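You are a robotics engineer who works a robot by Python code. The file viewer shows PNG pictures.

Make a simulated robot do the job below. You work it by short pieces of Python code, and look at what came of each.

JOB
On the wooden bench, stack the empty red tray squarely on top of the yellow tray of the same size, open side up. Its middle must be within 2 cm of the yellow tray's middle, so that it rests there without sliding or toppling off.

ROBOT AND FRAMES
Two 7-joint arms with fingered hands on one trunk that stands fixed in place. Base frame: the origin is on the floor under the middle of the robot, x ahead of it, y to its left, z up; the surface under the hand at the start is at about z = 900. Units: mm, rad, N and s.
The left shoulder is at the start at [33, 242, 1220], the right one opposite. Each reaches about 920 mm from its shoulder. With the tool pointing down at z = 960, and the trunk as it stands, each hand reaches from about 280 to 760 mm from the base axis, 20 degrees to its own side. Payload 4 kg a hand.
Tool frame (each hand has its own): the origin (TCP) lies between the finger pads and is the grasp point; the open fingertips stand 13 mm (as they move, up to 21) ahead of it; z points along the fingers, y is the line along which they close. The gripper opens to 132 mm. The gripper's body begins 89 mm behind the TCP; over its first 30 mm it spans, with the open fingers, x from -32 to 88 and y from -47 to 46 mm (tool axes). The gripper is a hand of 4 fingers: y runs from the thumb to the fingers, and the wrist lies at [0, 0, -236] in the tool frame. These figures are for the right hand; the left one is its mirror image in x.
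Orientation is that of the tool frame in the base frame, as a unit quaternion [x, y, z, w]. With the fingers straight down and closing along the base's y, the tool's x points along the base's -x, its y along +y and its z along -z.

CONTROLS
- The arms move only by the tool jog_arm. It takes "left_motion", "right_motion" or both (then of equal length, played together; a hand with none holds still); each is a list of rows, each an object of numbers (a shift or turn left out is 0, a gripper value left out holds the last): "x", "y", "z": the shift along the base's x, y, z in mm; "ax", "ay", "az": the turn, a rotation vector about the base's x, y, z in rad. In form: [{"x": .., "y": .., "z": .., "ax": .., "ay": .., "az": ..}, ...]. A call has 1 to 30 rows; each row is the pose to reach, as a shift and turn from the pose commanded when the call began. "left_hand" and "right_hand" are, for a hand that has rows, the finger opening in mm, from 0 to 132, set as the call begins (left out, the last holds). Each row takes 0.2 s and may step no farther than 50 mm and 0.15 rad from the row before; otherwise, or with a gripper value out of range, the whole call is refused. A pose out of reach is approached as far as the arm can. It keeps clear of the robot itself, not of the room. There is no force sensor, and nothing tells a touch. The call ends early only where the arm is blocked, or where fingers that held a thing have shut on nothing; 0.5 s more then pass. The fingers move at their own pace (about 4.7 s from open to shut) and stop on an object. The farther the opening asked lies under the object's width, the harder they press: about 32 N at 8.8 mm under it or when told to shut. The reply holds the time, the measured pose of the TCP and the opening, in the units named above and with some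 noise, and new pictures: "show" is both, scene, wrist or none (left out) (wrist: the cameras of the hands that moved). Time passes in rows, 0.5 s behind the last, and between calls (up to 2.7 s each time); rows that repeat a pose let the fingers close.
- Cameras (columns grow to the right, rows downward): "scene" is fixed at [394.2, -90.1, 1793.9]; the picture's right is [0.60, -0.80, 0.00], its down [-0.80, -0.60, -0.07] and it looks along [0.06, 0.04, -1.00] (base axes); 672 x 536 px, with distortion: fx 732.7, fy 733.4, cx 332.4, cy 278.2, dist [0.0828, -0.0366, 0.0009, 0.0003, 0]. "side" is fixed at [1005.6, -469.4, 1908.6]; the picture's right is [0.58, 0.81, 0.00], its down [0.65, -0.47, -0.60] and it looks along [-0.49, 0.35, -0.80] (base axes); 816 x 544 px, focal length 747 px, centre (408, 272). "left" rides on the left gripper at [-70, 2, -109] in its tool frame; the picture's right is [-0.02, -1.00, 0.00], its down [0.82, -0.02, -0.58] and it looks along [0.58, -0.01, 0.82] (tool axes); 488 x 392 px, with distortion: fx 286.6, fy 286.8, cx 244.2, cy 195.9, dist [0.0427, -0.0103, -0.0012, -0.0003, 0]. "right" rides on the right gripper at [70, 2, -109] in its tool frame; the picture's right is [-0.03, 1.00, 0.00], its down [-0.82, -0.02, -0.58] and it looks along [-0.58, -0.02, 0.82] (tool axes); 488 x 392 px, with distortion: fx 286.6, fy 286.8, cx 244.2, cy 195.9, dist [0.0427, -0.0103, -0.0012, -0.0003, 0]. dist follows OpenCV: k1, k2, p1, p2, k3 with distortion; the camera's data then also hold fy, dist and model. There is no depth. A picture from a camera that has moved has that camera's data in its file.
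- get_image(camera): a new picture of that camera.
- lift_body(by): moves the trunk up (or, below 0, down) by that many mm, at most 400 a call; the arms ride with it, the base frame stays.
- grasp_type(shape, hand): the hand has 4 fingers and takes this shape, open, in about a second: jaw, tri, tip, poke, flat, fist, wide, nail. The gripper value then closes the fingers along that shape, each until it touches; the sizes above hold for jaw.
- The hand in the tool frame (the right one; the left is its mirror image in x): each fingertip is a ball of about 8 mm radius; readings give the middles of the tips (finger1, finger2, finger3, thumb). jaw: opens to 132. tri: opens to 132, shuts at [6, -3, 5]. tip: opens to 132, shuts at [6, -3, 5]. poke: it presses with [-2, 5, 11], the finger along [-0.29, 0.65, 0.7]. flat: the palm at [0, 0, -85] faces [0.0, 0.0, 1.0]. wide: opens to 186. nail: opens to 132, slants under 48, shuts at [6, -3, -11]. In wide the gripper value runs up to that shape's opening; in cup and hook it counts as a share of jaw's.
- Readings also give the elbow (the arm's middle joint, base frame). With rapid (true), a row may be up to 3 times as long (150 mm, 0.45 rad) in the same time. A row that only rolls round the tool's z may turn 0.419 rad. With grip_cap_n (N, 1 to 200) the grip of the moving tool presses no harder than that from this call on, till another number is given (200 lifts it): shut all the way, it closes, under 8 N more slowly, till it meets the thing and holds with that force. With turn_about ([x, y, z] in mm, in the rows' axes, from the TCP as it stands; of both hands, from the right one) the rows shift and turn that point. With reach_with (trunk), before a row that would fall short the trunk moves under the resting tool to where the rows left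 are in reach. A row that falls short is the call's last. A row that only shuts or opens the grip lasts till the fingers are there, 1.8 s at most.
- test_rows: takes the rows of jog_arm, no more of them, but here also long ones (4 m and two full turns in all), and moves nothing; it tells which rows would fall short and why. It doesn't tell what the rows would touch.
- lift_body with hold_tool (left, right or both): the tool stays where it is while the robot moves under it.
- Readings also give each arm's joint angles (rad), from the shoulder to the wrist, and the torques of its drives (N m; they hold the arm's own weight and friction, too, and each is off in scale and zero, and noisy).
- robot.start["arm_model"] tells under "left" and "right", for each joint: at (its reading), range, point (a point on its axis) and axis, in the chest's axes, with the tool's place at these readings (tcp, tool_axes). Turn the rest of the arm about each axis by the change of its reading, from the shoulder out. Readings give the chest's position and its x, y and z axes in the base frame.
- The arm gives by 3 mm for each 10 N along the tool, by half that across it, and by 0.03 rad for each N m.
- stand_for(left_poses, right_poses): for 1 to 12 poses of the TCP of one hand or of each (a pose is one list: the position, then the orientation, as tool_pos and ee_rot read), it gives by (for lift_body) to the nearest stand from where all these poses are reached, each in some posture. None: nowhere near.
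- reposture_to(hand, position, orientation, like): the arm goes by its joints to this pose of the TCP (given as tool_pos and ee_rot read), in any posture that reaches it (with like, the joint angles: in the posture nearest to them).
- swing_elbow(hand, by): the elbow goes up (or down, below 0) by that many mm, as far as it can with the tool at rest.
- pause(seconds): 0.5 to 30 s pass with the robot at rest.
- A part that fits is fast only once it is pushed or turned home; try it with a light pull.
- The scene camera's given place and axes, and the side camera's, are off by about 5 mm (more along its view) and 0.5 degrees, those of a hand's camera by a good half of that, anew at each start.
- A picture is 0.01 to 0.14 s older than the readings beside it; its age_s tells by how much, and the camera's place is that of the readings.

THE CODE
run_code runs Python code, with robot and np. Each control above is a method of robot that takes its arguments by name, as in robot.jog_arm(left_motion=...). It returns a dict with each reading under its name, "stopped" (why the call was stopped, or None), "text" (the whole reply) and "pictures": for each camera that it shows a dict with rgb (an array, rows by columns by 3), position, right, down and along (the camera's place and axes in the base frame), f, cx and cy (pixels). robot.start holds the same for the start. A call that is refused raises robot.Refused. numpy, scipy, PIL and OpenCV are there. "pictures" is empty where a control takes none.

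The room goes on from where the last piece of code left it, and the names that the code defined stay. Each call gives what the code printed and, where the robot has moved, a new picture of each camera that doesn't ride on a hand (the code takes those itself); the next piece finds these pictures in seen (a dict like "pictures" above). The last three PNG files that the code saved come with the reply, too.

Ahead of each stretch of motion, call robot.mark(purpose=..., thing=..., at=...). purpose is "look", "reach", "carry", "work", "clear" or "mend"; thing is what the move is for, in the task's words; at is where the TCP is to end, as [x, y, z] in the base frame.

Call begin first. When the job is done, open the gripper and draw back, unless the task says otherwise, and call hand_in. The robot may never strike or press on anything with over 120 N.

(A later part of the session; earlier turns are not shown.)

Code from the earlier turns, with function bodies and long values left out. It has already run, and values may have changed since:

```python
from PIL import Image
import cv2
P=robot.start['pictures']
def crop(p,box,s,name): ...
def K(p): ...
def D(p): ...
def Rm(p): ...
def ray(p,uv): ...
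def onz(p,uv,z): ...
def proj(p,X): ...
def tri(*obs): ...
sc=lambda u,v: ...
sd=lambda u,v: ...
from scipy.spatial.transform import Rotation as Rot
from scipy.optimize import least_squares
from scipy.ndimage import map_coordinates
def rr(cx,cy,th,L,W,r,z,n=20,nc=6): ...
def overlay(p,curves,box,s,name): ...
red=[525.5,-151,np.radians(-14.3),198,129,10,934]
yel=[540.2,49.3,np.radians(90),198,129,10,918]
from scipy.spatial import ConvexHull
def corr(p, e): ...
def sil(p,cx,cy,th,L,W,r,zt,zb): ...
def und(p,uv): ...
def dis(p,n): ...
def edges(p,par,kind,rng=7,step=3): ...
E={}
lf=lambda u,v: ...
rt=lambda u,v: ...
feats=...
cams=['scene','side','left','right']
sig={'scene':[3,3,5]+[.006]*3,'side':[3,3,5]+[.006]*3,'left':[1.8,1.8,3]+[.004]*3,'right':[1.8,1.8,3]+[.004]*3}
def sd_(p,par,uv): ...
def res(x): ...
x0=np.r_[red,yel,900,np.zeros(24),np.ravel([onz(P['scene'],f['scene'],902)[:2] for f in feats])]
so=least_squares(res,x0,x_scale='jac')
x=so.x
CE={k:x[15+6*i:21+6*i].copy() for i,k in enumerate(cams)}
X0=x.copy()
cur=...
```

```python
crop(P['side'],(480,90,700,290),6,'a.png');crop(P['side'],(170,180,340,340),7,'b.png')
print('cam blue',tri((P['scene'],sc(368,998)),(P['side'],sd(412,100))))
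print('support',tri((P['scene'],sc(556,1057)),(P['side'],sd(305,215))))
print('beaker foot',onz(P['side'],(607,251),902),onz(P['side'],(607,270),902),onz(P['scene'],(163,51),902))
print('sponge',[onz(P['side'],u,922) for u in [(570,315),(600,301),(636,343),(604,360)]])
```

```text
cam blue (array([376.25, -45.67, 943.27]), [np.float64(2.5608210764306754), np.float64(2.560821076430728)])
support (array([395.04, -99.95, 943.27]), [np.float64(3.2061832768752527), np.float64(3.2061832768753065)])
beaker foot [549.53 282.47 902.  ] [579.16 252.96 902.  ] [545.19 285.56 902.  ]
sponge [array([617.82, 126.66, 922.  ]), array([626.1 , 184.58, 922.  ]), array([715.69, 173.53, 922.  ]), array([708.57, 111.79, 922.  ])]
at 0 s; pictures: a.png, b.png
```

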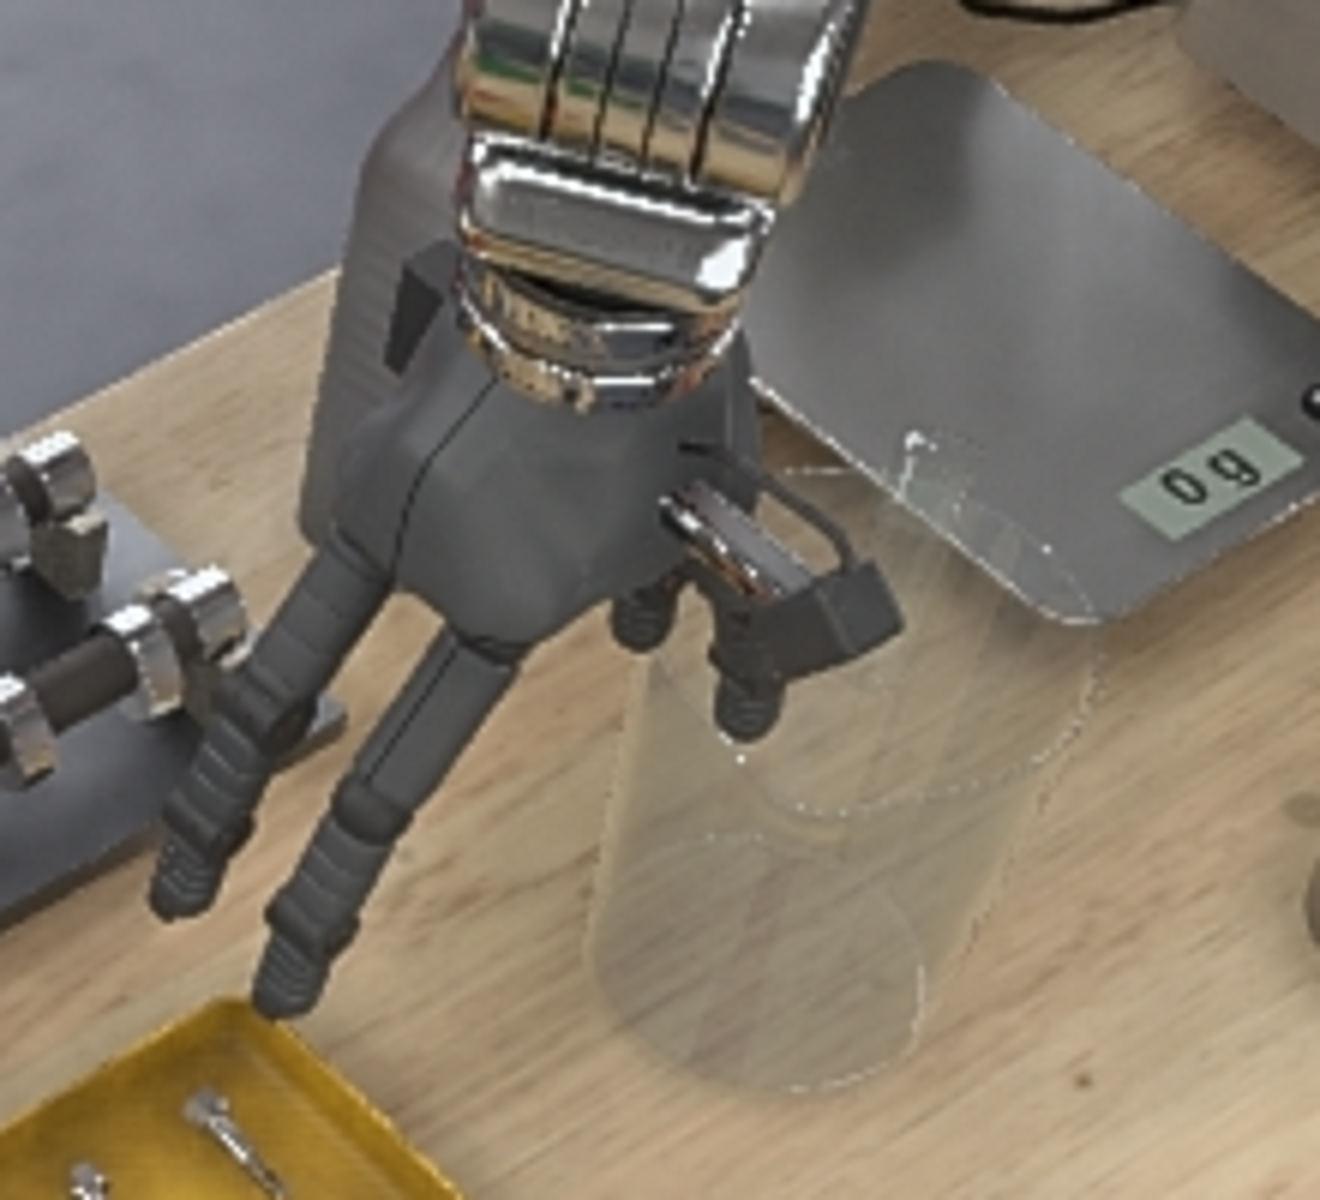

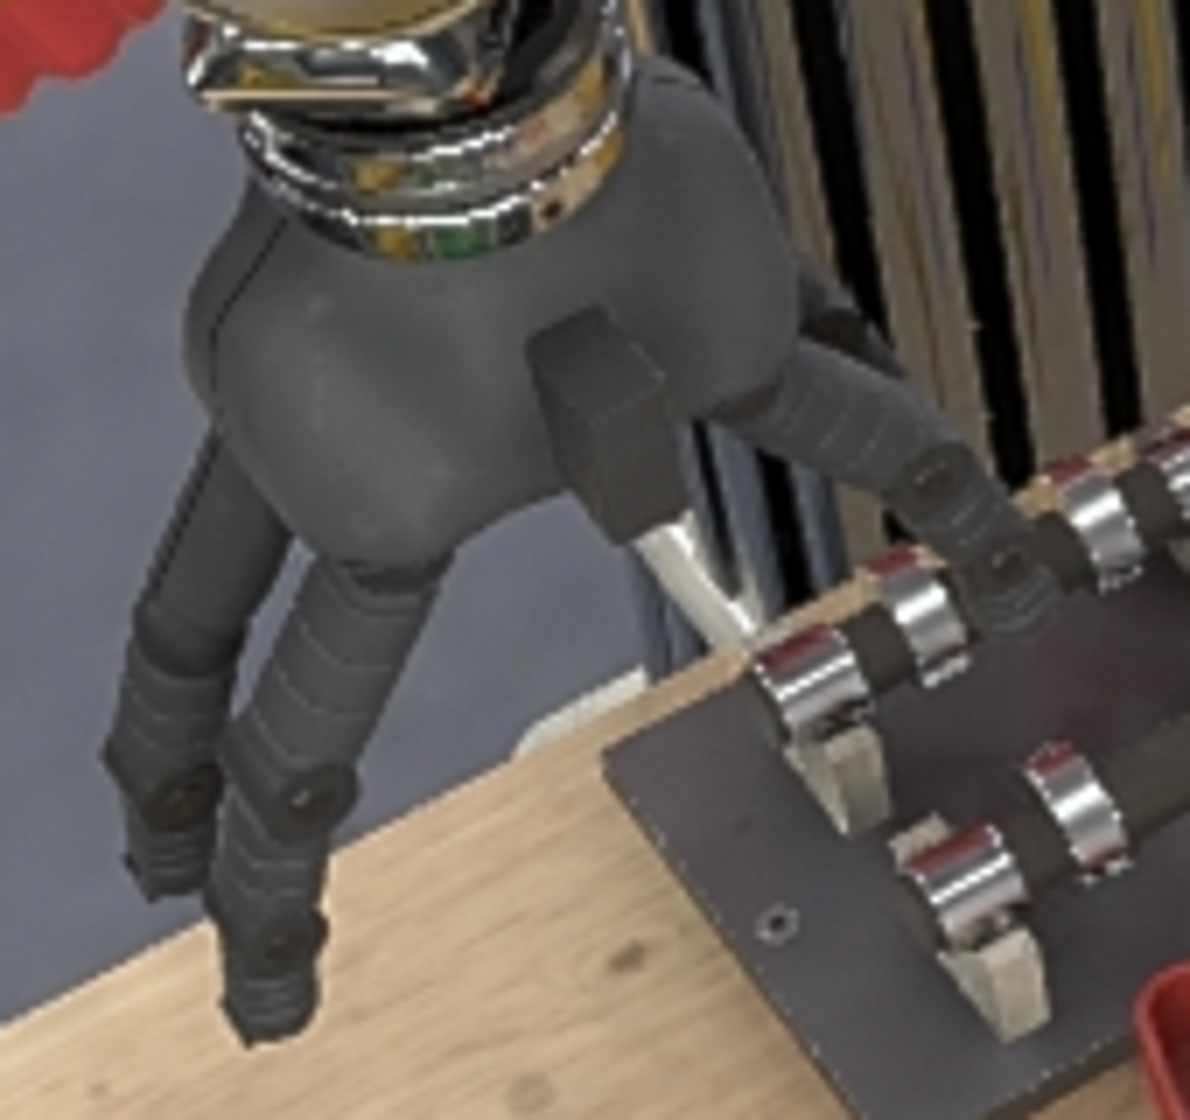

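```python
cmd=np.array([559.2,121.7,1103.2]);cyaw=0.
def ease(t): return t*t*(3-2*t)
def bez(ps,t):
    ps=[np.array(p,float) for p in ps]
    while len(ps)>1: ps=[a+(b-a)*t for a,b in zip(ps,ps[1:])]
    return ps[0]
def mk(path):
    return [dict(x=float(p[0]-cmd[0]),y=float(p[1]-cmd[1]),z=float(p[2]-cmd[2]),az=float(np.radians(p[3]-cyaw))) for p in path]
def go(path,**kw):
    global cmd,cyaw
    r=robot.jog_arm(left_motion=mk(path),**kw)
    cmd=np.array(path[-1][:3],float);cyaw=float(path[-1][3]);print(r['text']);return r
path=[bez([[*cmd,0],[535,-100,1020,-12],[524.5,-147,975,-14.4]],ease(t)) for t in np.linspace(0,1,15)[1:]]
print(np.linalg.norm(np.diff(np.array(path)[:,:3],axis=0),axis=1))
t=robot.test_rows(left_motion=mk(path))['text'];print(t)
if t.startswith('every row'):
    robot.mark(purpose='reach',thing='red tray',at=[524.5,-147,927])
    r0=robot.grasp_type(shape='wide',hand='left');print(r0['left_fingertips'],r0['left_width'],r0['left_tool_pos'])
    r1=go(path,left_hand=158,show='wrist')
    crop(r1['pictures']['left'],(0,0,488,392),3,'a.png')
```

```text
[18.92 27.91 33.67 36.32 36.22 33.88 29.92 25.01 19.75 14.64  9.98  5.82
  1.95]
every row is in reach
left fingertips at the last pose, as now bent (base frame): [[559.0, -80.0, 971.0], [524.0, -71.0, 971.0], [487.0, -215.0, 971.0], [522.0, -224.0, 971.0]]
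[[-17.2, 99.9, -10.3], [17.7, 99.4, -11.3], [17.8, -100.0, -11.3], [-17.3, -100.2, -14.0]] 183.8 [558.5, 121.3, 1103.4]
t: 4.8
left_tool_pos: [523.1, -147.0, 975.2]
left_ee_rot: [0.123, 0.992, -0.003, 0.0]
left_width: 156.9
left_shape: wide
left_fingertips: [[-17.8, 86.0, -2.4], [18.5, 86.6, -2.4], [18.0, -85.5, -3.3], [-17.6, -86.5, -2.9]]
left_joint angles: [1.562, -0.19, -1.515, 1.002, -1.651, 1.593, -0.628]
left_joint torques: [21.78, 0.75, 6.23, 1.05, 0.13, -0.22, 0.31]
left_elbow: [372.6, 144.2, 1209.1]
right_tool_pos: [451.8, -302.2, 1169.6]
right_ee_rot: [0.0, 1.0, 0.0, -0.001]
right_width: 132.0
right_shape: jaw
right_fingertips: [[17.6, 73.8, 4.7], [-18.2, 73.6, 4.7], [-17.8, -73.8, 5.0], [18.5, -73.4, 5.3]]
right_joint angles: [1.749, 0.976, -1.206, 1.841, 1.785, -2.004, -0.646]
right_joint torques: [17.08, -0.8, 7.94, -0.62, 0.08, -0.02, 0.18]
right_elbow: [251.3, -520.8, 1264.0]
left joints allow a turn about the tool's z of: [2.269, -3.665]
trunk travel left (down, up): [-446.0, 309.0]
chest position: [12.5, -0.1, 1225.2]
chest axes: [[0.9989, 0.0002, -0.0475], [-0.0002, 1.0, 0.0], [0.0475, 0.0, 0.9989]]
at 5 s; pictures: scene, side, a.png
```

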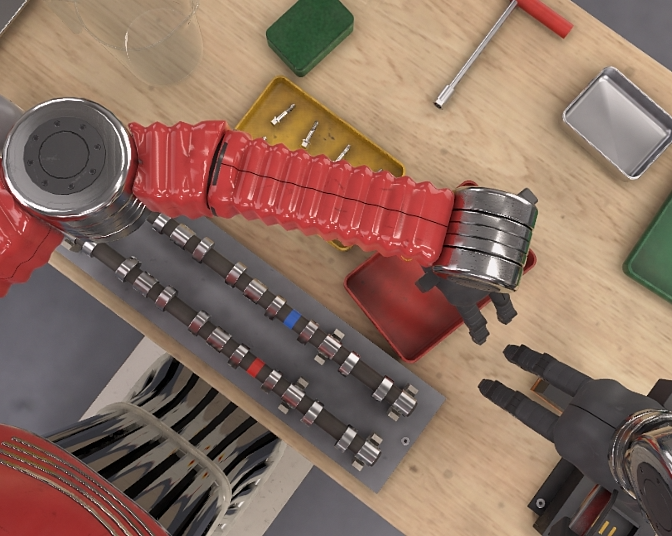

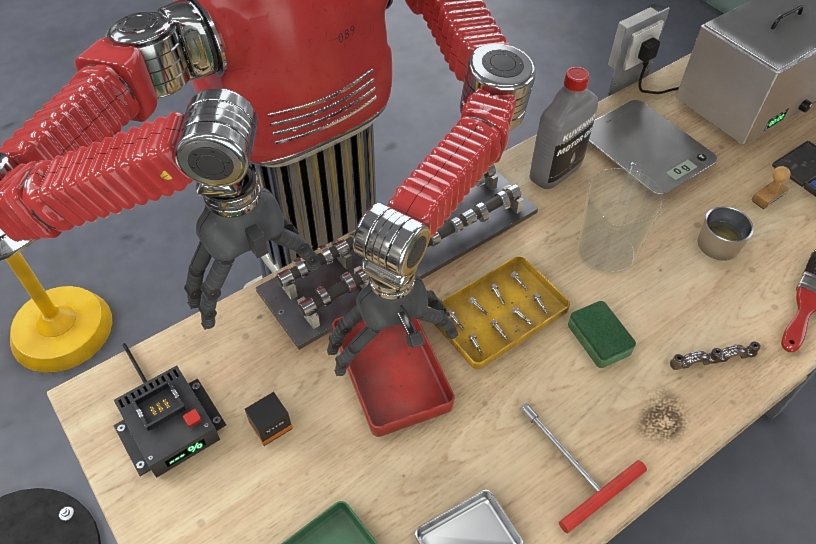

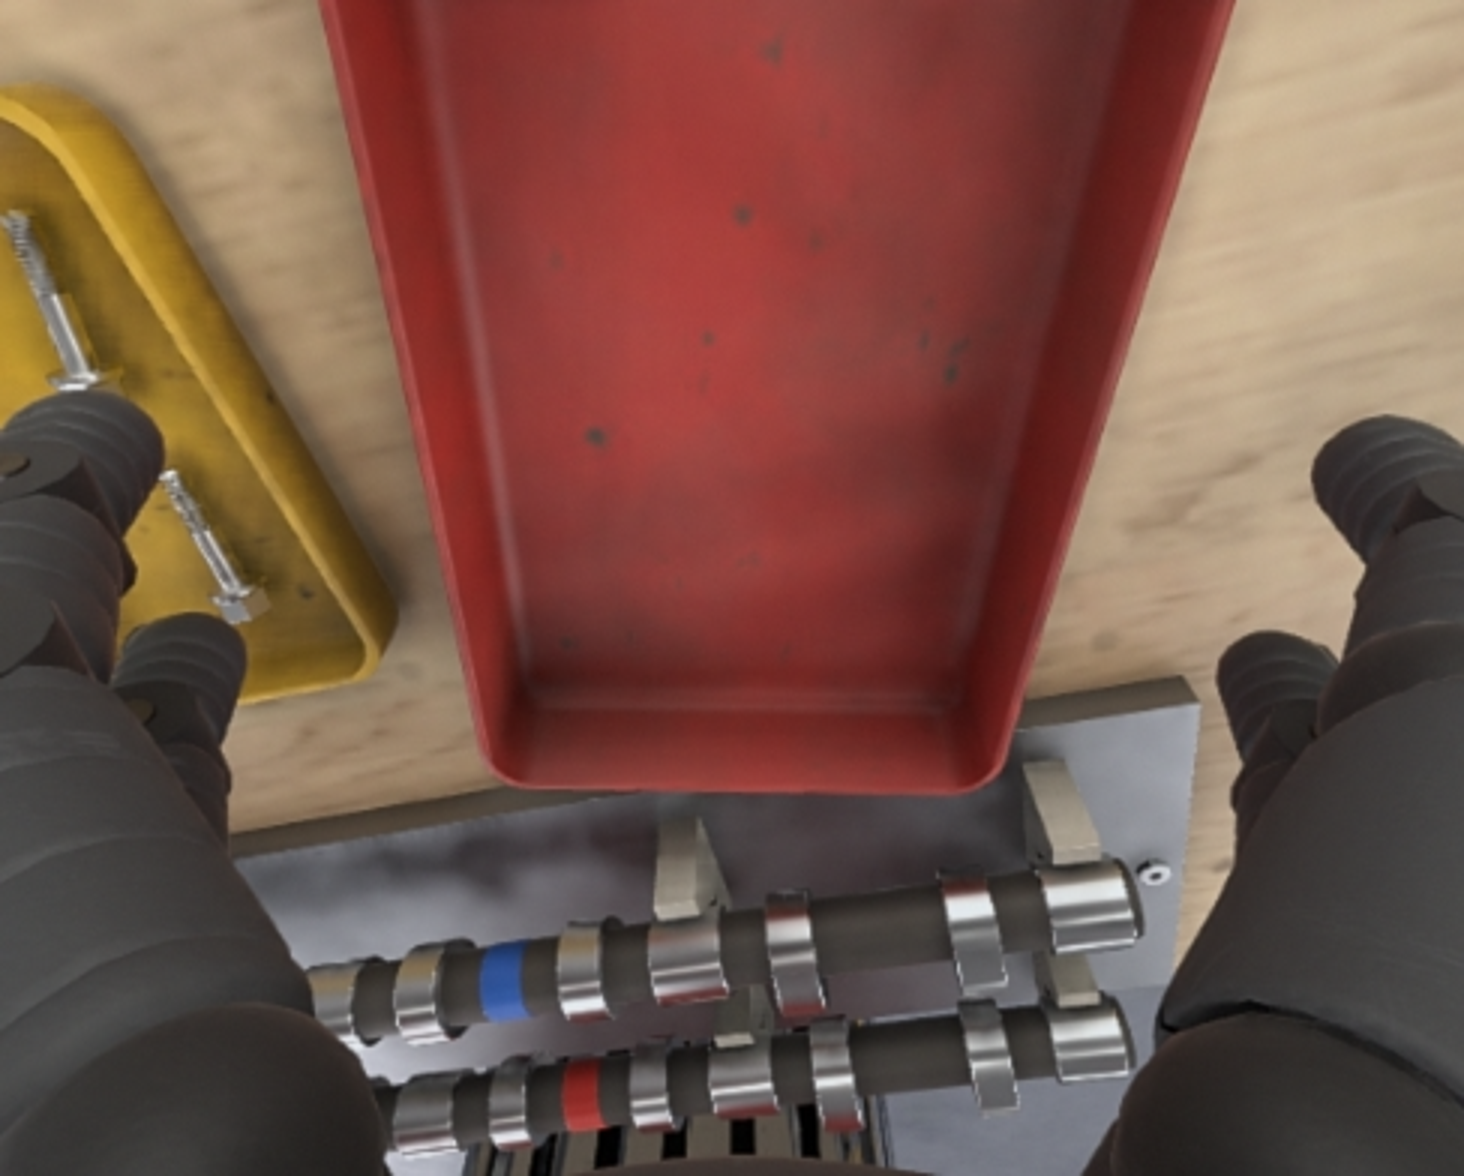

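```python
S1=dict(seen);L1=r1['pictures']['left']
cs=corr(S1['side'],CE['side']);cc=corr(P['scene'],CE['scene'])
crop(S1['side'],(440,20,640,220),5,'b.png')
print('foot',[onz(cs,u,902) for u in [(531,178),(545,189),(582,165)]],[onz(cc,u,902) for u in [(70,152),(52,177)]])
for z in (1080,1100,1120,1140,1160): print(z,onz(cs,(577,75),z))
l1=lambda u,v:((u+.5)/3-.5,(v+.5)/3-.5)
views={'scene':(P['scene'],0),'side':(P['side'],1),'left':(P['left'],2),'right':(P['right'],3),'l1':(L1,2)}
E['l1','r']=edges(corr(L1,CE['left']),list(X0[:7])+[902],'r',step=5)
E['l1','r']=np.r_[E['l1','r'],[l1(u,v) for u,v in [(540,789),(640,791),(740,793),(840,794),(940,795)]]]
feats[0]['l1']=l1(596,436);feats[1]['l1']=l1(742,215);feats[5]['l1']=l1(306,592);feats[6]['l1']=l1(568,643)
# yellow rim's outer top edge where it is seen from outside
top={'l1':[l1(60,150),l1(165,308),l1(270,472),l1(365,622)],'side':[sd(1000,531),sd(1150,428),sd(680,472),sd(760,562)]}
def res2(x):
    r=[];C={k:corr(p,x[15+6*i:21+6*i]) for k,(p,i) in views.items()}
    for i,k in enumerate(cams): r+=list(x[15+6*i:21+6*i]/sig[k])
    for (k,kind),e in E.items():
        if len(e)==0 or (kind=='y' and k in('side','right')): continue
        d=sd_(C[k],list(x[:7] if kind=='r' else x[7:14])+[x[14]],e)/.7
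        r+=list(np.sign(d)*np.sqrt(np.log1p(d*d)))
    for k,e in top.items(): r+=list(sd_(C[k],list(x[7:14])+[x[13]-.01],e)/1.)
    for j,f in enumerate(feats):
        X=np.r_[x[39+2*j:41+2*j],x[-1]]
        for k,uv in f.items(): r+=list((proj(C[k],X)[0]-uv)/.4)
    r+=[(x[14]-900)/3,(x[-1]-x[14]-2.5)/1.5]
    return np.array(r)
so=least_squares(res2,np.r_[X0,904],x_scale='jac');x=so.x
print('red',x[:7],np.degrees(x[2]));print('yel',x[7:14],np.degrees(x[9]),'bench',x[14],x[-1])
for i,k in enumerate(cams): print(k,x[15+6*i:18+6*i],np.degrees(x[18+6*i:21+6*i]))
print(np.sqrt(np.diag(np.linalg.inv(so.jac.T@so.jac)))[:15],np.std(so.fun))
CE={k:x[15+6*i:21+6*i].copy() for i,k in enumerate(cams)};X1=x.copy()
cur=[(rr(*x[:7])[0],(0,255,255)),(rr(*x[7:14])[0],(0,0,255)),(rr(*x[:6],x[14])[0],(0,255,0)),(rr(*x[7:13],x[14])[0],(0,255,0))]
overlay(corr(L1,CE['left']),cur,(0,0,488,392),3,'a.png')
```

```text
foot [array([338.52, 302.44, 902.  ]), array([375.1 , 304.76, 902.  ]), array([368.91, 404.87, 902.  ])] [array([374.58, 299.32, 902.  ]), array([337.19, 297.45, 902.  ])]
1080 [ 313.83  399.44 1080.  ]
1100 [ 330.59  378.55 1100.  ]
1120 [ 347.36  357.66 1120.  ]
1140 [ 364.12  336.77 1140.  ]
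1160 [ 380.89  315.88 1160.  ]
red [ 522.17 -148.98   -0.25  199.86  129.73   12.07  931.57] -14.48321474993238
yel [536.92  53.69   1.57 201.57 128.74  12.42 917.07] 89.85184665602505 bench 903.9262716981808 901.5657425012198
scene [ 0.11  3.26 -3.59] [-0.09 -0.16  0.19]
side [ 1.56 -1.33 -4.27] [ 0.1   0.06 -0.2 ]
left [-2.61 -1.13  1.66] [-0.45 -0.01  0.37]
right [ 0.12 -2.27  0.01] [ 0.19 -0.2   0.26]
[1.36 1.2  0.   0.47 0.28 0.55 1.5  1.4  1.25 0.   0.29 0.21 0.57 1.5
 1.55] 0.6090881655263958
at 5 s; pictures: b.png, a.png
```

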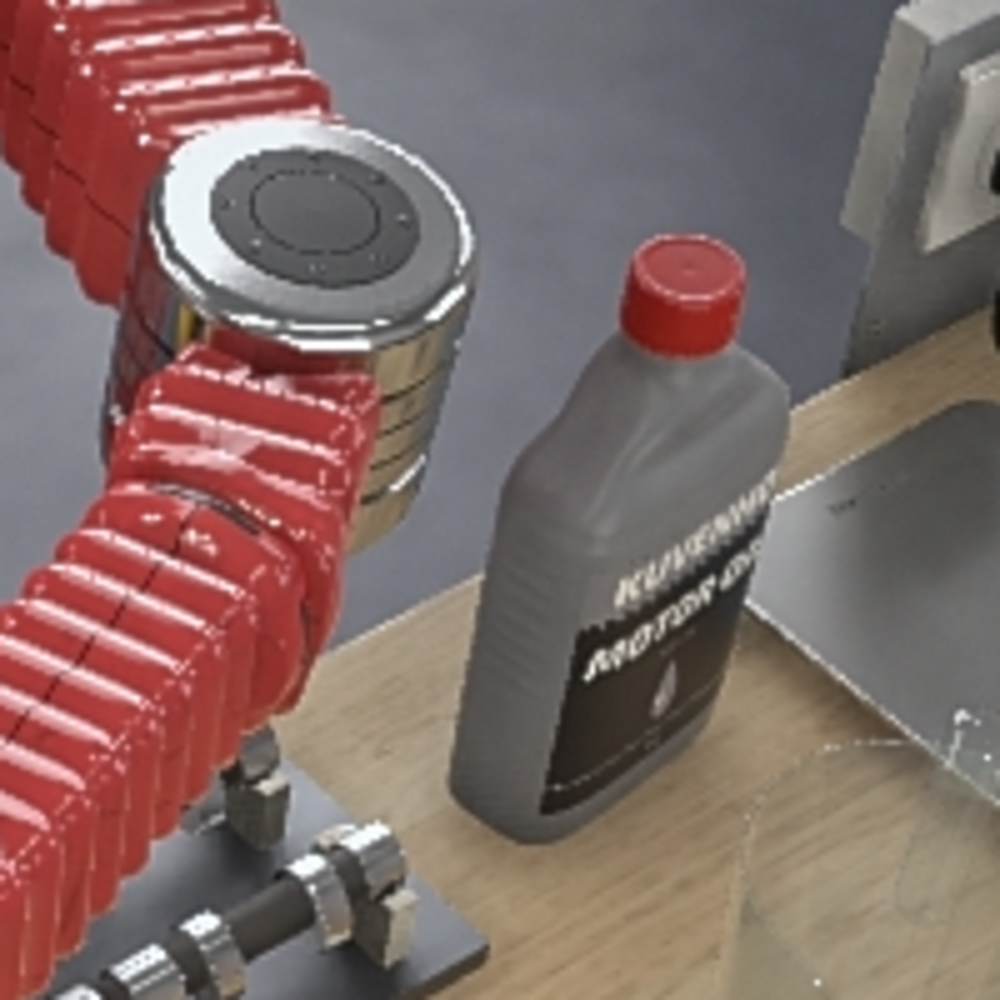

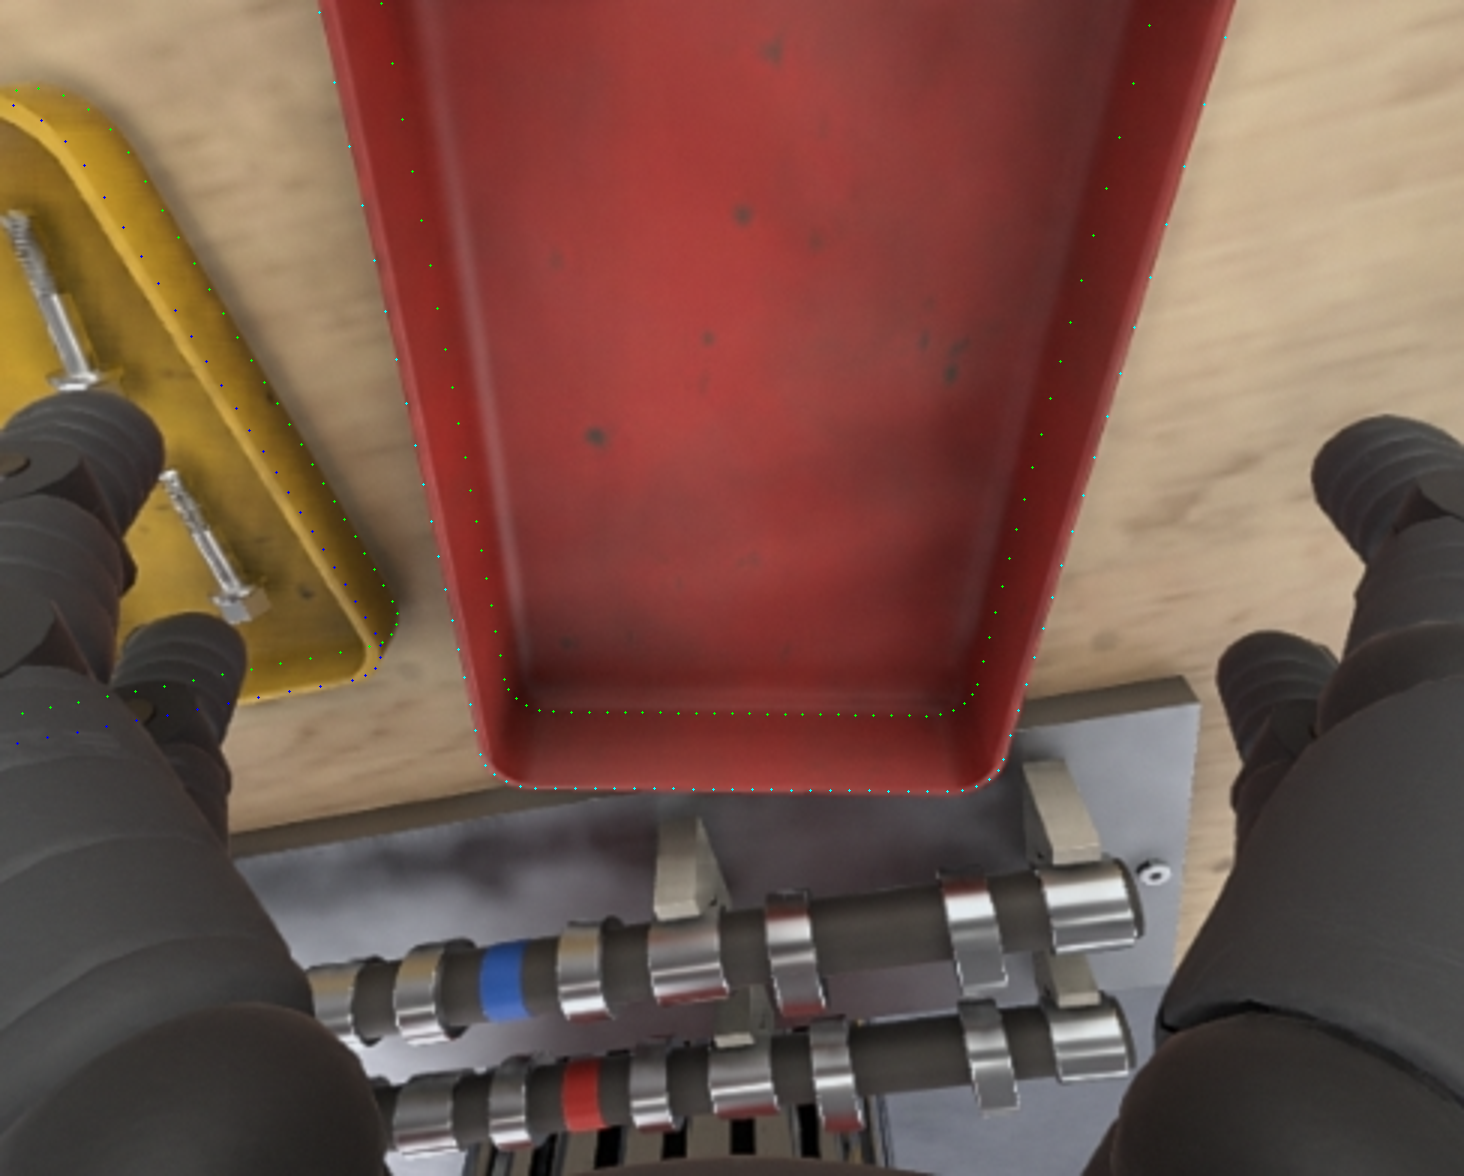

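```python
cs=corr(S1['side'],CE['side']);cc=corr(S1['scene'],CE['scene'])
etop=tri((cs,(503,63)),(cc,(63,153)));print('elbow top',etop)
print('radius',np.linalg.norm(onz(cs,(534,66),etop[0][2]-8)-onz(cs,(469,64),etop[0][2]-8))/2)
AM=robot.start['arm_model']['left']
def fk(q,rd):
    R=np.array(rd['chest axes']).T;t=np.array(rd['chest position'],float);pts=[];ax=[]
    for i in range(7):
        p=np.array(AM['point'][i]);a=np.array(AM['axis'][i]);a=a/np.linalg.norm(a)
        pts.append(R@p+t);ax.append(R@a)
        Ri=Rot.from_rotvec(a*(q[i]-AM['at'][i])).as_matrix()
        t=t+R@(p-Ri@p);R=R@Ri
    return R@np.array(AM['tcp'])+t,R@np.array(AM['tool_axes']).T,np.array(pts),np.array(ax)
def ik(q,rd,goal,n=40):
    q=np.array(q,float);p0,R0,_,_=fk(q,rd)
    Rg=Rot.from_euler('z',goal[3],degrees=True).as_matrix()@np.diag([-1,1,-1.])
    for i in range(n+3):
        p,R,pts,ax=fk(q,rd);e=np.r_[(goal[:3]-p)/1000,Rot.from_matrix(Rg@R.T).as_rotvec()]/max(n-i,1)
        J=np.r_[np.cross(ax,(p-pts)/1000).T,ax.T];q+=np.linalg.pinv(J)@e
    return q
print(fk(r1['left_joint angles'],r1)[0],fk(r1['left_joint angles'],r1)[2][3],fk(r1['left_joint angles'],r1)[3][3])
q=ik(robot.start['left_joint angles'],r1,np.array([524.5,-147,975,-14.4]));print('pred',q,r1['left_joint angles'],fk(q,r1)[2][3])
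q=r1['left_joint angles']
for g in [(523,-149,923,-14.4),(526,-145,970,-14.4),(537,54,970,-90),(537,54,941,-90),(537,54,1060,-90)]:
    q=ik(q,r1,np.array(g));f=fk(q,r1);print(g,q,f[2][3],f[3][3])
f=fk(r1['left_joint angles'],r1);a=f[3][3];u=np.cross(a,[1,0,0]);u/=np.linalg.norm(u);v=np.cross(a,u)
ring=lambda c,r,u=np.array([1,0,0]),v=np.array([0,1,0]):np.array([c+r*(np.cos(t)*u+np.sin(t)*v) for t in np.linspace(0,6.28,60)])
overlay(cs,[(ring(f[2][3]+a*s,42,u,v),c) for s,c in [(-55,(0,255,0)),(0,(0,0,255)),(55,(0,255,255))]]+[(ring(np.array([353,350,1128]),17),(0,255,0))],(440,20,640,220),5,'a.png')
```

```text
elbow top (array([ 376.49,  150.04, 1252.62]), [np.float64(0.49901255521345733), np.float64(0.4990125552133477)])
radius 46.2224747010767
[ 522.37 -147.1   978.36] [ 372.31  145.3  1208.55] [-0.07 -0.05 -1.  ]
pred [ 1.48 -0.21 -1.38  0.98 -1.81  1.68 -0.66] [1.562, -0.19, -1.515, 1.002, -1.651, 1.593, -0.628] [ 368.62  140.01 1184.  ]
(523, -149, 923, -14.4) [ 1.48 -0.21 -1.57  0.96 -1.7   1.52 -0.65] [ 367.75  138.91 1179.89] [-0.14 -0.   -0.99]
(526, -145, 970, -14.4) [ 1.55 -0.19 -1.52  0.98 -1.66  1.58 -0.65] [ 371.77  144.19 1204.63] [-0.07 -0.05 -1.  ]
(537, 54, 970, -90) [ 1.56  0.36 -1.54  1.5  -1.63  1.58 -2.  ] [ 372.67  337.6  1206.18] [-0.05 -0.03 -1.  ]
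(537, 54, 941, -90) [ 1.52  0.36 -1.56  1.49 -1.66  1.54 -2.01] [ 371.77  336.72 1191.69] [-0.1  -0.01 -1.  ]
(537, 54, 1060, -90) [ 1.68  0.35 -1.47  1.48 -1.52  1.7  -2.  ] [ 373.15  334.34 1251.6 ] [ 0.1  -0.1  -0.99]
at 5 s; pictures: a.png
```

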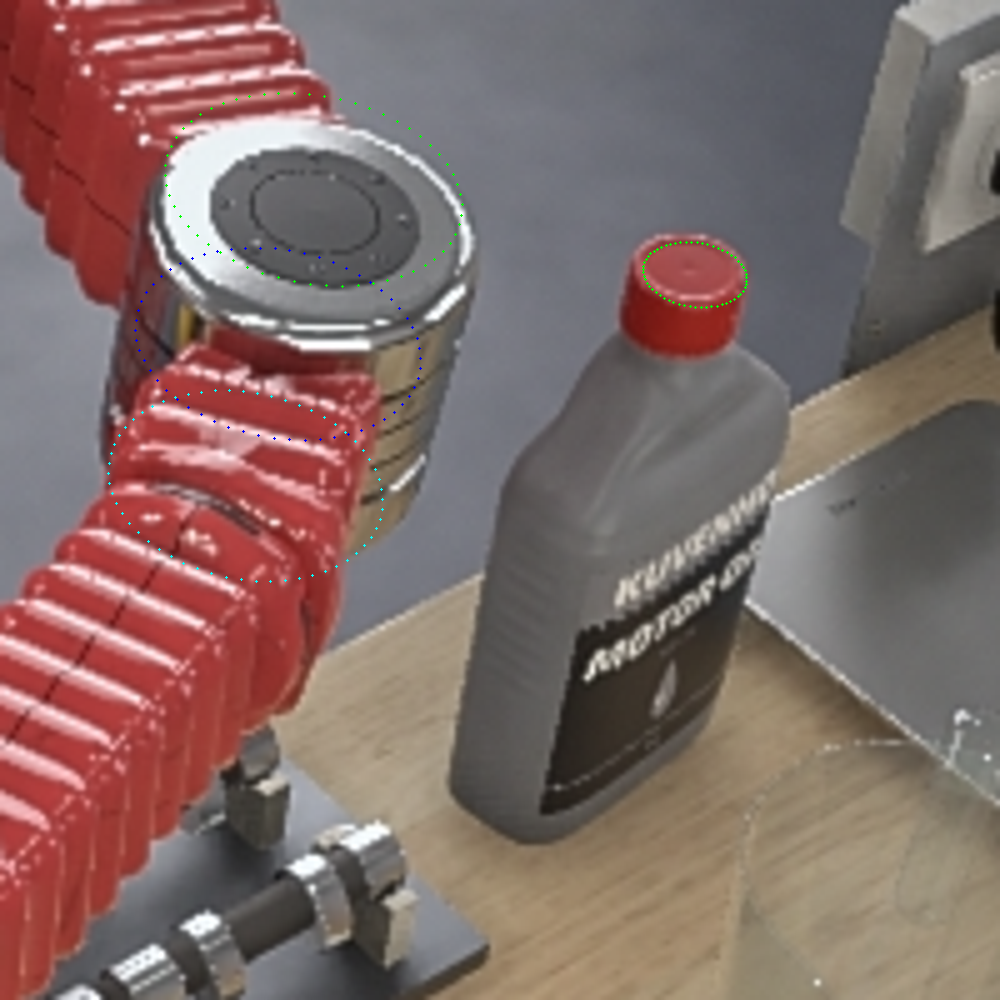

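```python
robot.mark(purpose='reach',thing='red tray',at=[523,-148.6,924])
re=robot.swing_elbow(hand='left',by=45);print(re['stopped'],re['left_elbow'],re['left_tool_pos'],re['left_ee_rot'],re['left_joint angles'])
if re['stopped'] is None and np.linalg.norm(np.array(re['left_tool_pos'])-cmd)<3:
    path=[bez([[*cmd,cyaw],[523.5,-148.6,924,-14.5]],ease(t)) for t in np.linspace(0,1,7)[1:]]
    r2=go(path,left_hand=148,show='wrist')
    crop(r2['pictures']['left'],(0,0,488,392),2,'a.png')
    if r2['stopped'] is None and np.linalg.norm(np.array(r2['left_tool_pos'])-cmd)<3:
        r3=go([np.r_[cmd,cyaw]],left_hand=118,grip_cap_n=15,show='wrist')
        crop(r3['pictures']['left'],(0,0,488,392),3,'b.png')
```

```text
None [372.1, 140.0, 1251.6] [522.6, -146.6, 975.0] [0.123, 0.992, -0.002, 0.0] [1.717, -0.201, -1.778, 1.007, -1.363, 1.429, -0.635]
t: 7.5
left_tool_pos: [521.3, -148.5, 925.1]
left_ee_rot: [0.123, 0.992, -0.002, -0.001]
left_width: 145.6
left_shape: wide
left_fingertips: [[-17.9, 81.8, 0.6], [18.5, 82.5, 1.4], [17.9, -82.4, 0.9], [-18.1, -81.4, 2.1]]
left_joint angles: [1.637, -0.216, -1.822, 0.981, -1.408, 1.367, -0.639]
left_joint torques: [21.63, 0.85, 6.02, -0.29, 0.04, -0.39, 0.3]
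left_elbow: [373.3, 136.1, 1227.5]
right_tool_pos: [451.8, -301.9, 1169.3]
right_ee_rot: [0.0, 1.0, 0.0, -0.001]
right_width: 132.0
right_shape: jaw
right_fingertips: [[17.6, 73.8, 4.7], [-18.2, 73.6, 4.7], [-17.8, -73.8, 5.0], [18.5, -73.4, 5.3]]
right_joint angles: [1.751, 0.976, -1.206, 1.841, 1.785, -2.004, -0.644]
right_joint torques: [17.12, -0.78, 7.82, -0.67, 0.05, -0.04, 0.18]
right_elbow: [252.1, -515.6, 1262.2]
left joints allow a turn about the tool's z of: [2.269, -3.665]
trunk travel left (down, up): [-452.0, 304.0]
chest position: [12.7, -0.1, 1224.8]
chest axes: [[0.9989, 0.0001, -0.0478], [-0.0001, 1.0, 0.0], [0.0478, 0.0, 0.9989]]
t: 8.6
left_tool_pos: [521.1, -149.5, 926.9]
left_ee_rot: [0.123, 0.992, -0.003, 0.0]
left_width: 127.5
left_shape: wide
left_fingertips: [[-17.9, 70.9, 5.6], [18.4, 71.1, 5.0], [17.8, -71.2, 5.1], [-17.3, -70.7, 5.7]]
left_joint angles: [1.637, -0.216, -1.822, 0.983, -1.407, 1.367, -0.639]
left_joint torques: [20.69, 1.16, 5.6, -0.44, 0.06, -0.26, 0.39]
left_elbow: [373.3, 136.1, 1227.5]
right_tool_pos: [451.6, -302.0, 1169.3]
right_ee_rot: [0.0, 1.0, 0.0, -0.001]
right_width: 132.0
right_shape: jaw
right_fingertips: [[17.6, 73.8, 4.7], [-18.2, 73.6, 4.7], [-17.8, -73.8, 5.0], [18.5, -73.4, 5.3]]
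right_joint angles: [1.751, 0.976, -1.206, 1.841, 1.785, -2.004, -0.644]
right_joint torques: [16.85, -0.66, 7.93, -0.71, 0.08, -0.02, 0.18]
right_elbow: [252.1, -515.6, 1262.2]
left joints allow a turn about the tool's z of: [2.269, -3.665]
trunk travel left (down, up): [-452.0, 304.0]
chest position: [12.5, -0.2, 1224.8]
chest axes: [[0.9989, 0.0001, -0.0476], [-0.0001, 1.0, 0.0001], [0.0476, -0.0001, 0.9989]]
at 9 s; pictures: scene, side, a.png, b.png
```

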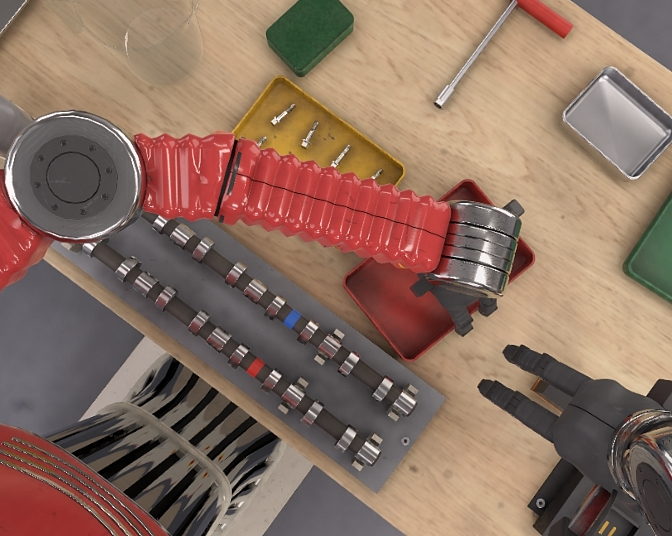

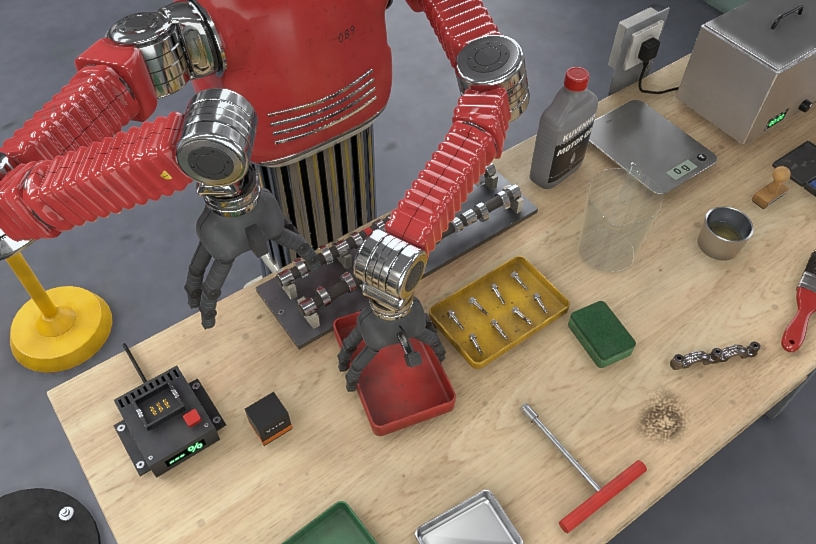

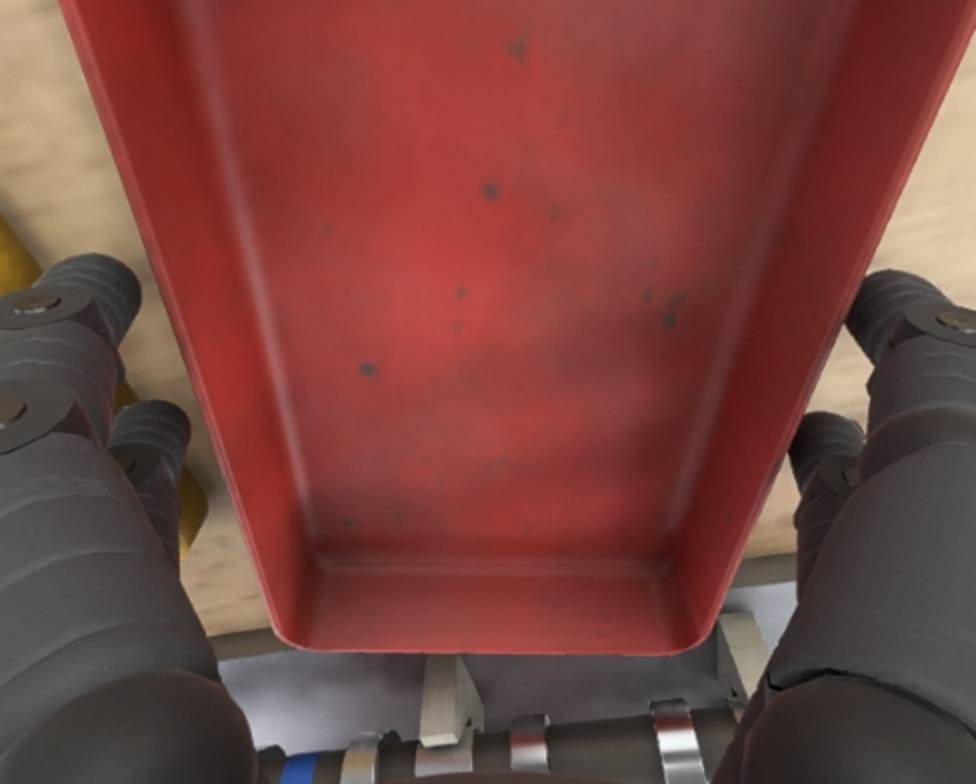

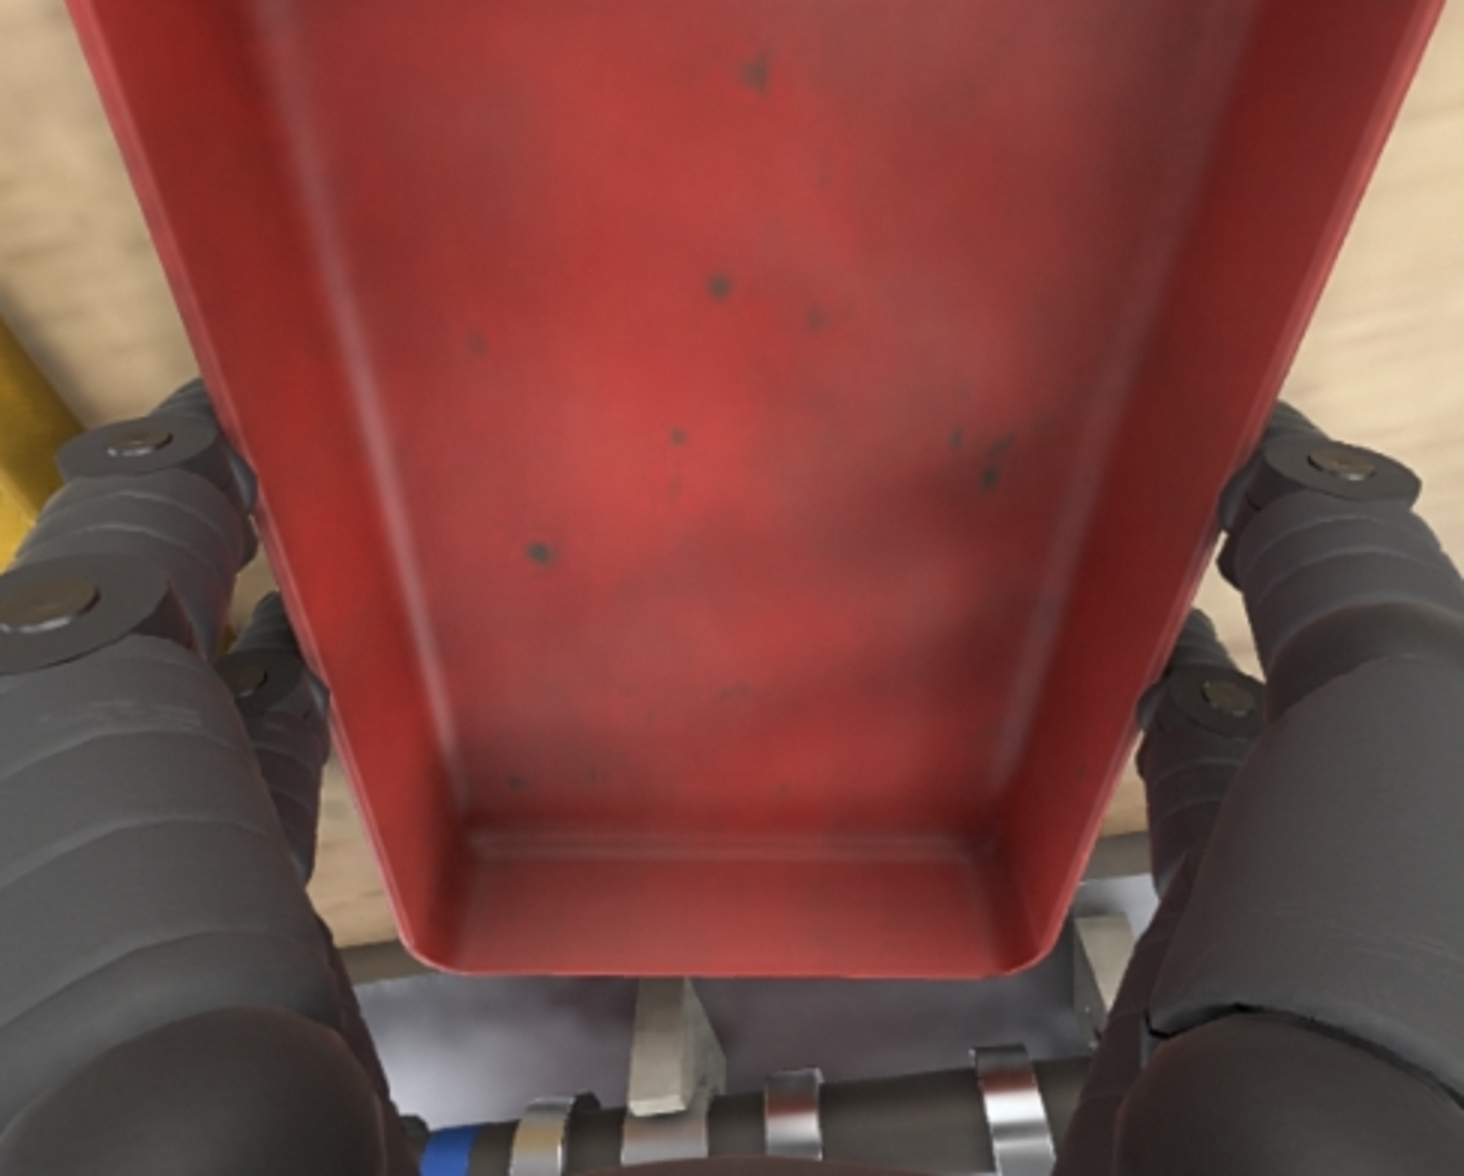

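```python
from scipy.interpolate import PchipInterpolator as PC
kn=np.array([[*cmd,cyaw],[524,-148.6,936,-14.5],[528,-147,965,-15],[535,-115,980,-27],[538,-30,980,-59],[538,38,972,-85],[538,53.7,958,-90.2]])
path=list(PC([0,2,4,7,11,15,19],kn)(np.arange(1,20)))
print(np.abs(np.diff(np.radians(np.array(path)[:,3]))).max())
q=ik(r3['left_joint angles'],r3,path[-1]);print('elbow',fk(q,r3)[2][3])
t=robot.test_rows(left_motion=mk(path))['text'];print(t)
if t.startswith('every row'):
    robot.mark(purpose='carry',thing='red tray onto the yellow tray',at=[537,53.7,943])
    r4=go(path,show='wrist')
    crop(r4['pictures']['left'],(0,0,488,392),3,'a.png')
```

```text
0.15552801992852483
elbow [ 373.86  331.63 1251.35]
every row is in reach
left fingertips at the last pose, as now bent (base frame): [[608.0, 35.0, 954.0], [608.0, 71.0, 954.0], [466.0, 71.0, 954.0], [466.0, 35.0, 954.0]]
Traceback (most recent call last):
  File "code10", line 9, in <module>
    r4=go(path,show='wrist')
  File "code6", line 11, in go
    r=robot.jog_arm(left_motion=mk(path),**kw)
Refused: row 10 steps farther than a row can; nothing moved
at 9 s; pictures: scene, side
```

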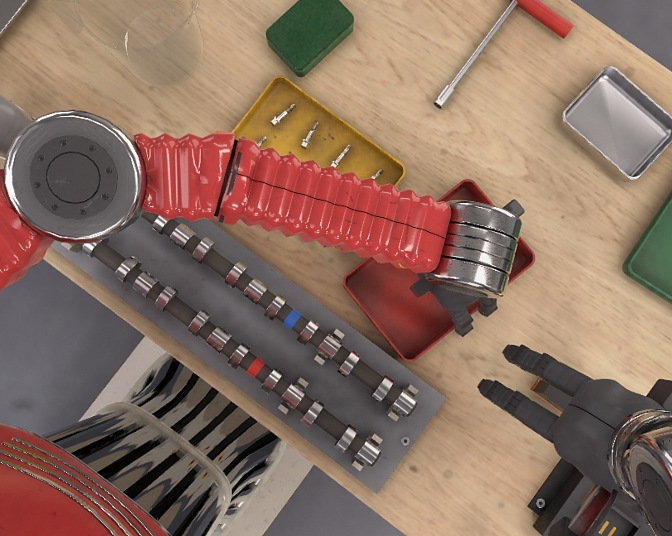

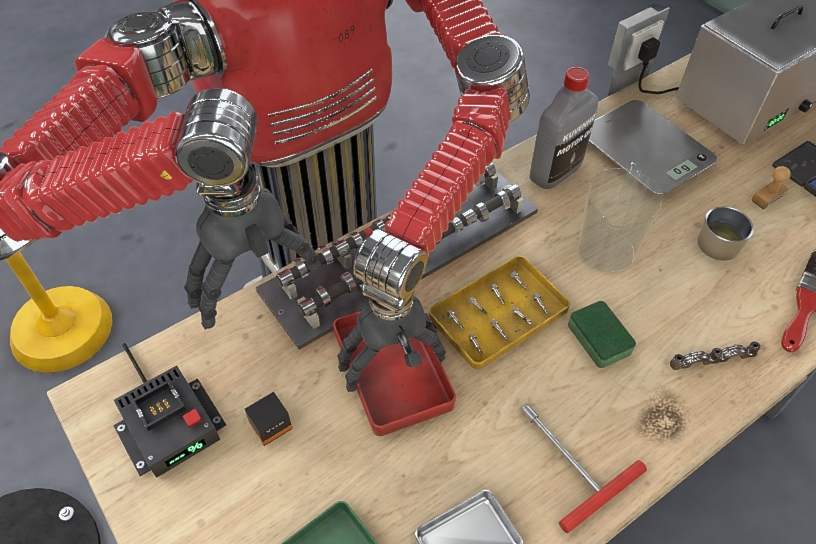

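```python
S3=dict(seen)
path=list(PC([0,2,4,7,11,15,19],kn)(np.linspace(0,19,23)[1:]))
robot.mark(purpose='carry',thing='red tray onto the yellow tray',at=[537,53.7,943])
r4=go(path,show='wrist')
crop(r4['pictures']['left'],(0,0,488,392),3,'a.png')
```

```text
t: 13.2
left_tool_pos: [537.5, 53.5, 959.3]
left_ee_rot: [0.708, 0.706, -0.001, -0.001]
left_width: 128.6
left_shape: wide
left_fingertips: [[-18.0, 71.5, 4.9], [17.9, 71.6, 5.5], [17.8, -69.8, 6.1], [-18.3, -69.6, 6.0]]
left_joint angles: [1.717, 0.347, -1.778, 1.508, -1.464, 1.401, -2.002]
left_joint torques: [21.92, 0.78, 7.4, -0.35, 0.07, -0.33, 0.3]
left_elbow: [373.5, 336.2, 1250.0]
right_tool_pos: [451.7, -301.9, 1169.3]
right_ee_rot: [0.0, 1.0, 0.0, -0.001]
right_width: 132.0
right_shape: jaw
right_fingertips: [[17.6, 73.8, 4.7], [-18.2, 73.6, 4.7], [-17.8, -73.8, 5.0], [18.5, -73.4, 5.3]]
right_joint angles: [1.758, 0.972, -1.204, 1.838, 1.791, -2.011, -0.644]
right_joint torques: [16.96, -0.6, 8.01, -0.75, 0.08, -0.02, 0.2]
right_elbow: [252.4, -518.0, 1264.2]
left joints allow a turn about the tool's z of: [0.873, -5.061]
trunk travel left (down, up): [-452.0, 304.0]
chest position: [14.0, 0.3, 1221.1]
chest axes: [[0.9988, -0.0001, -0.0492], [0.0001, 1.0, 0.0], [0.0492, 0.0, 0.9988]]
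at 13 s; pictures: scene, side, a.png
```

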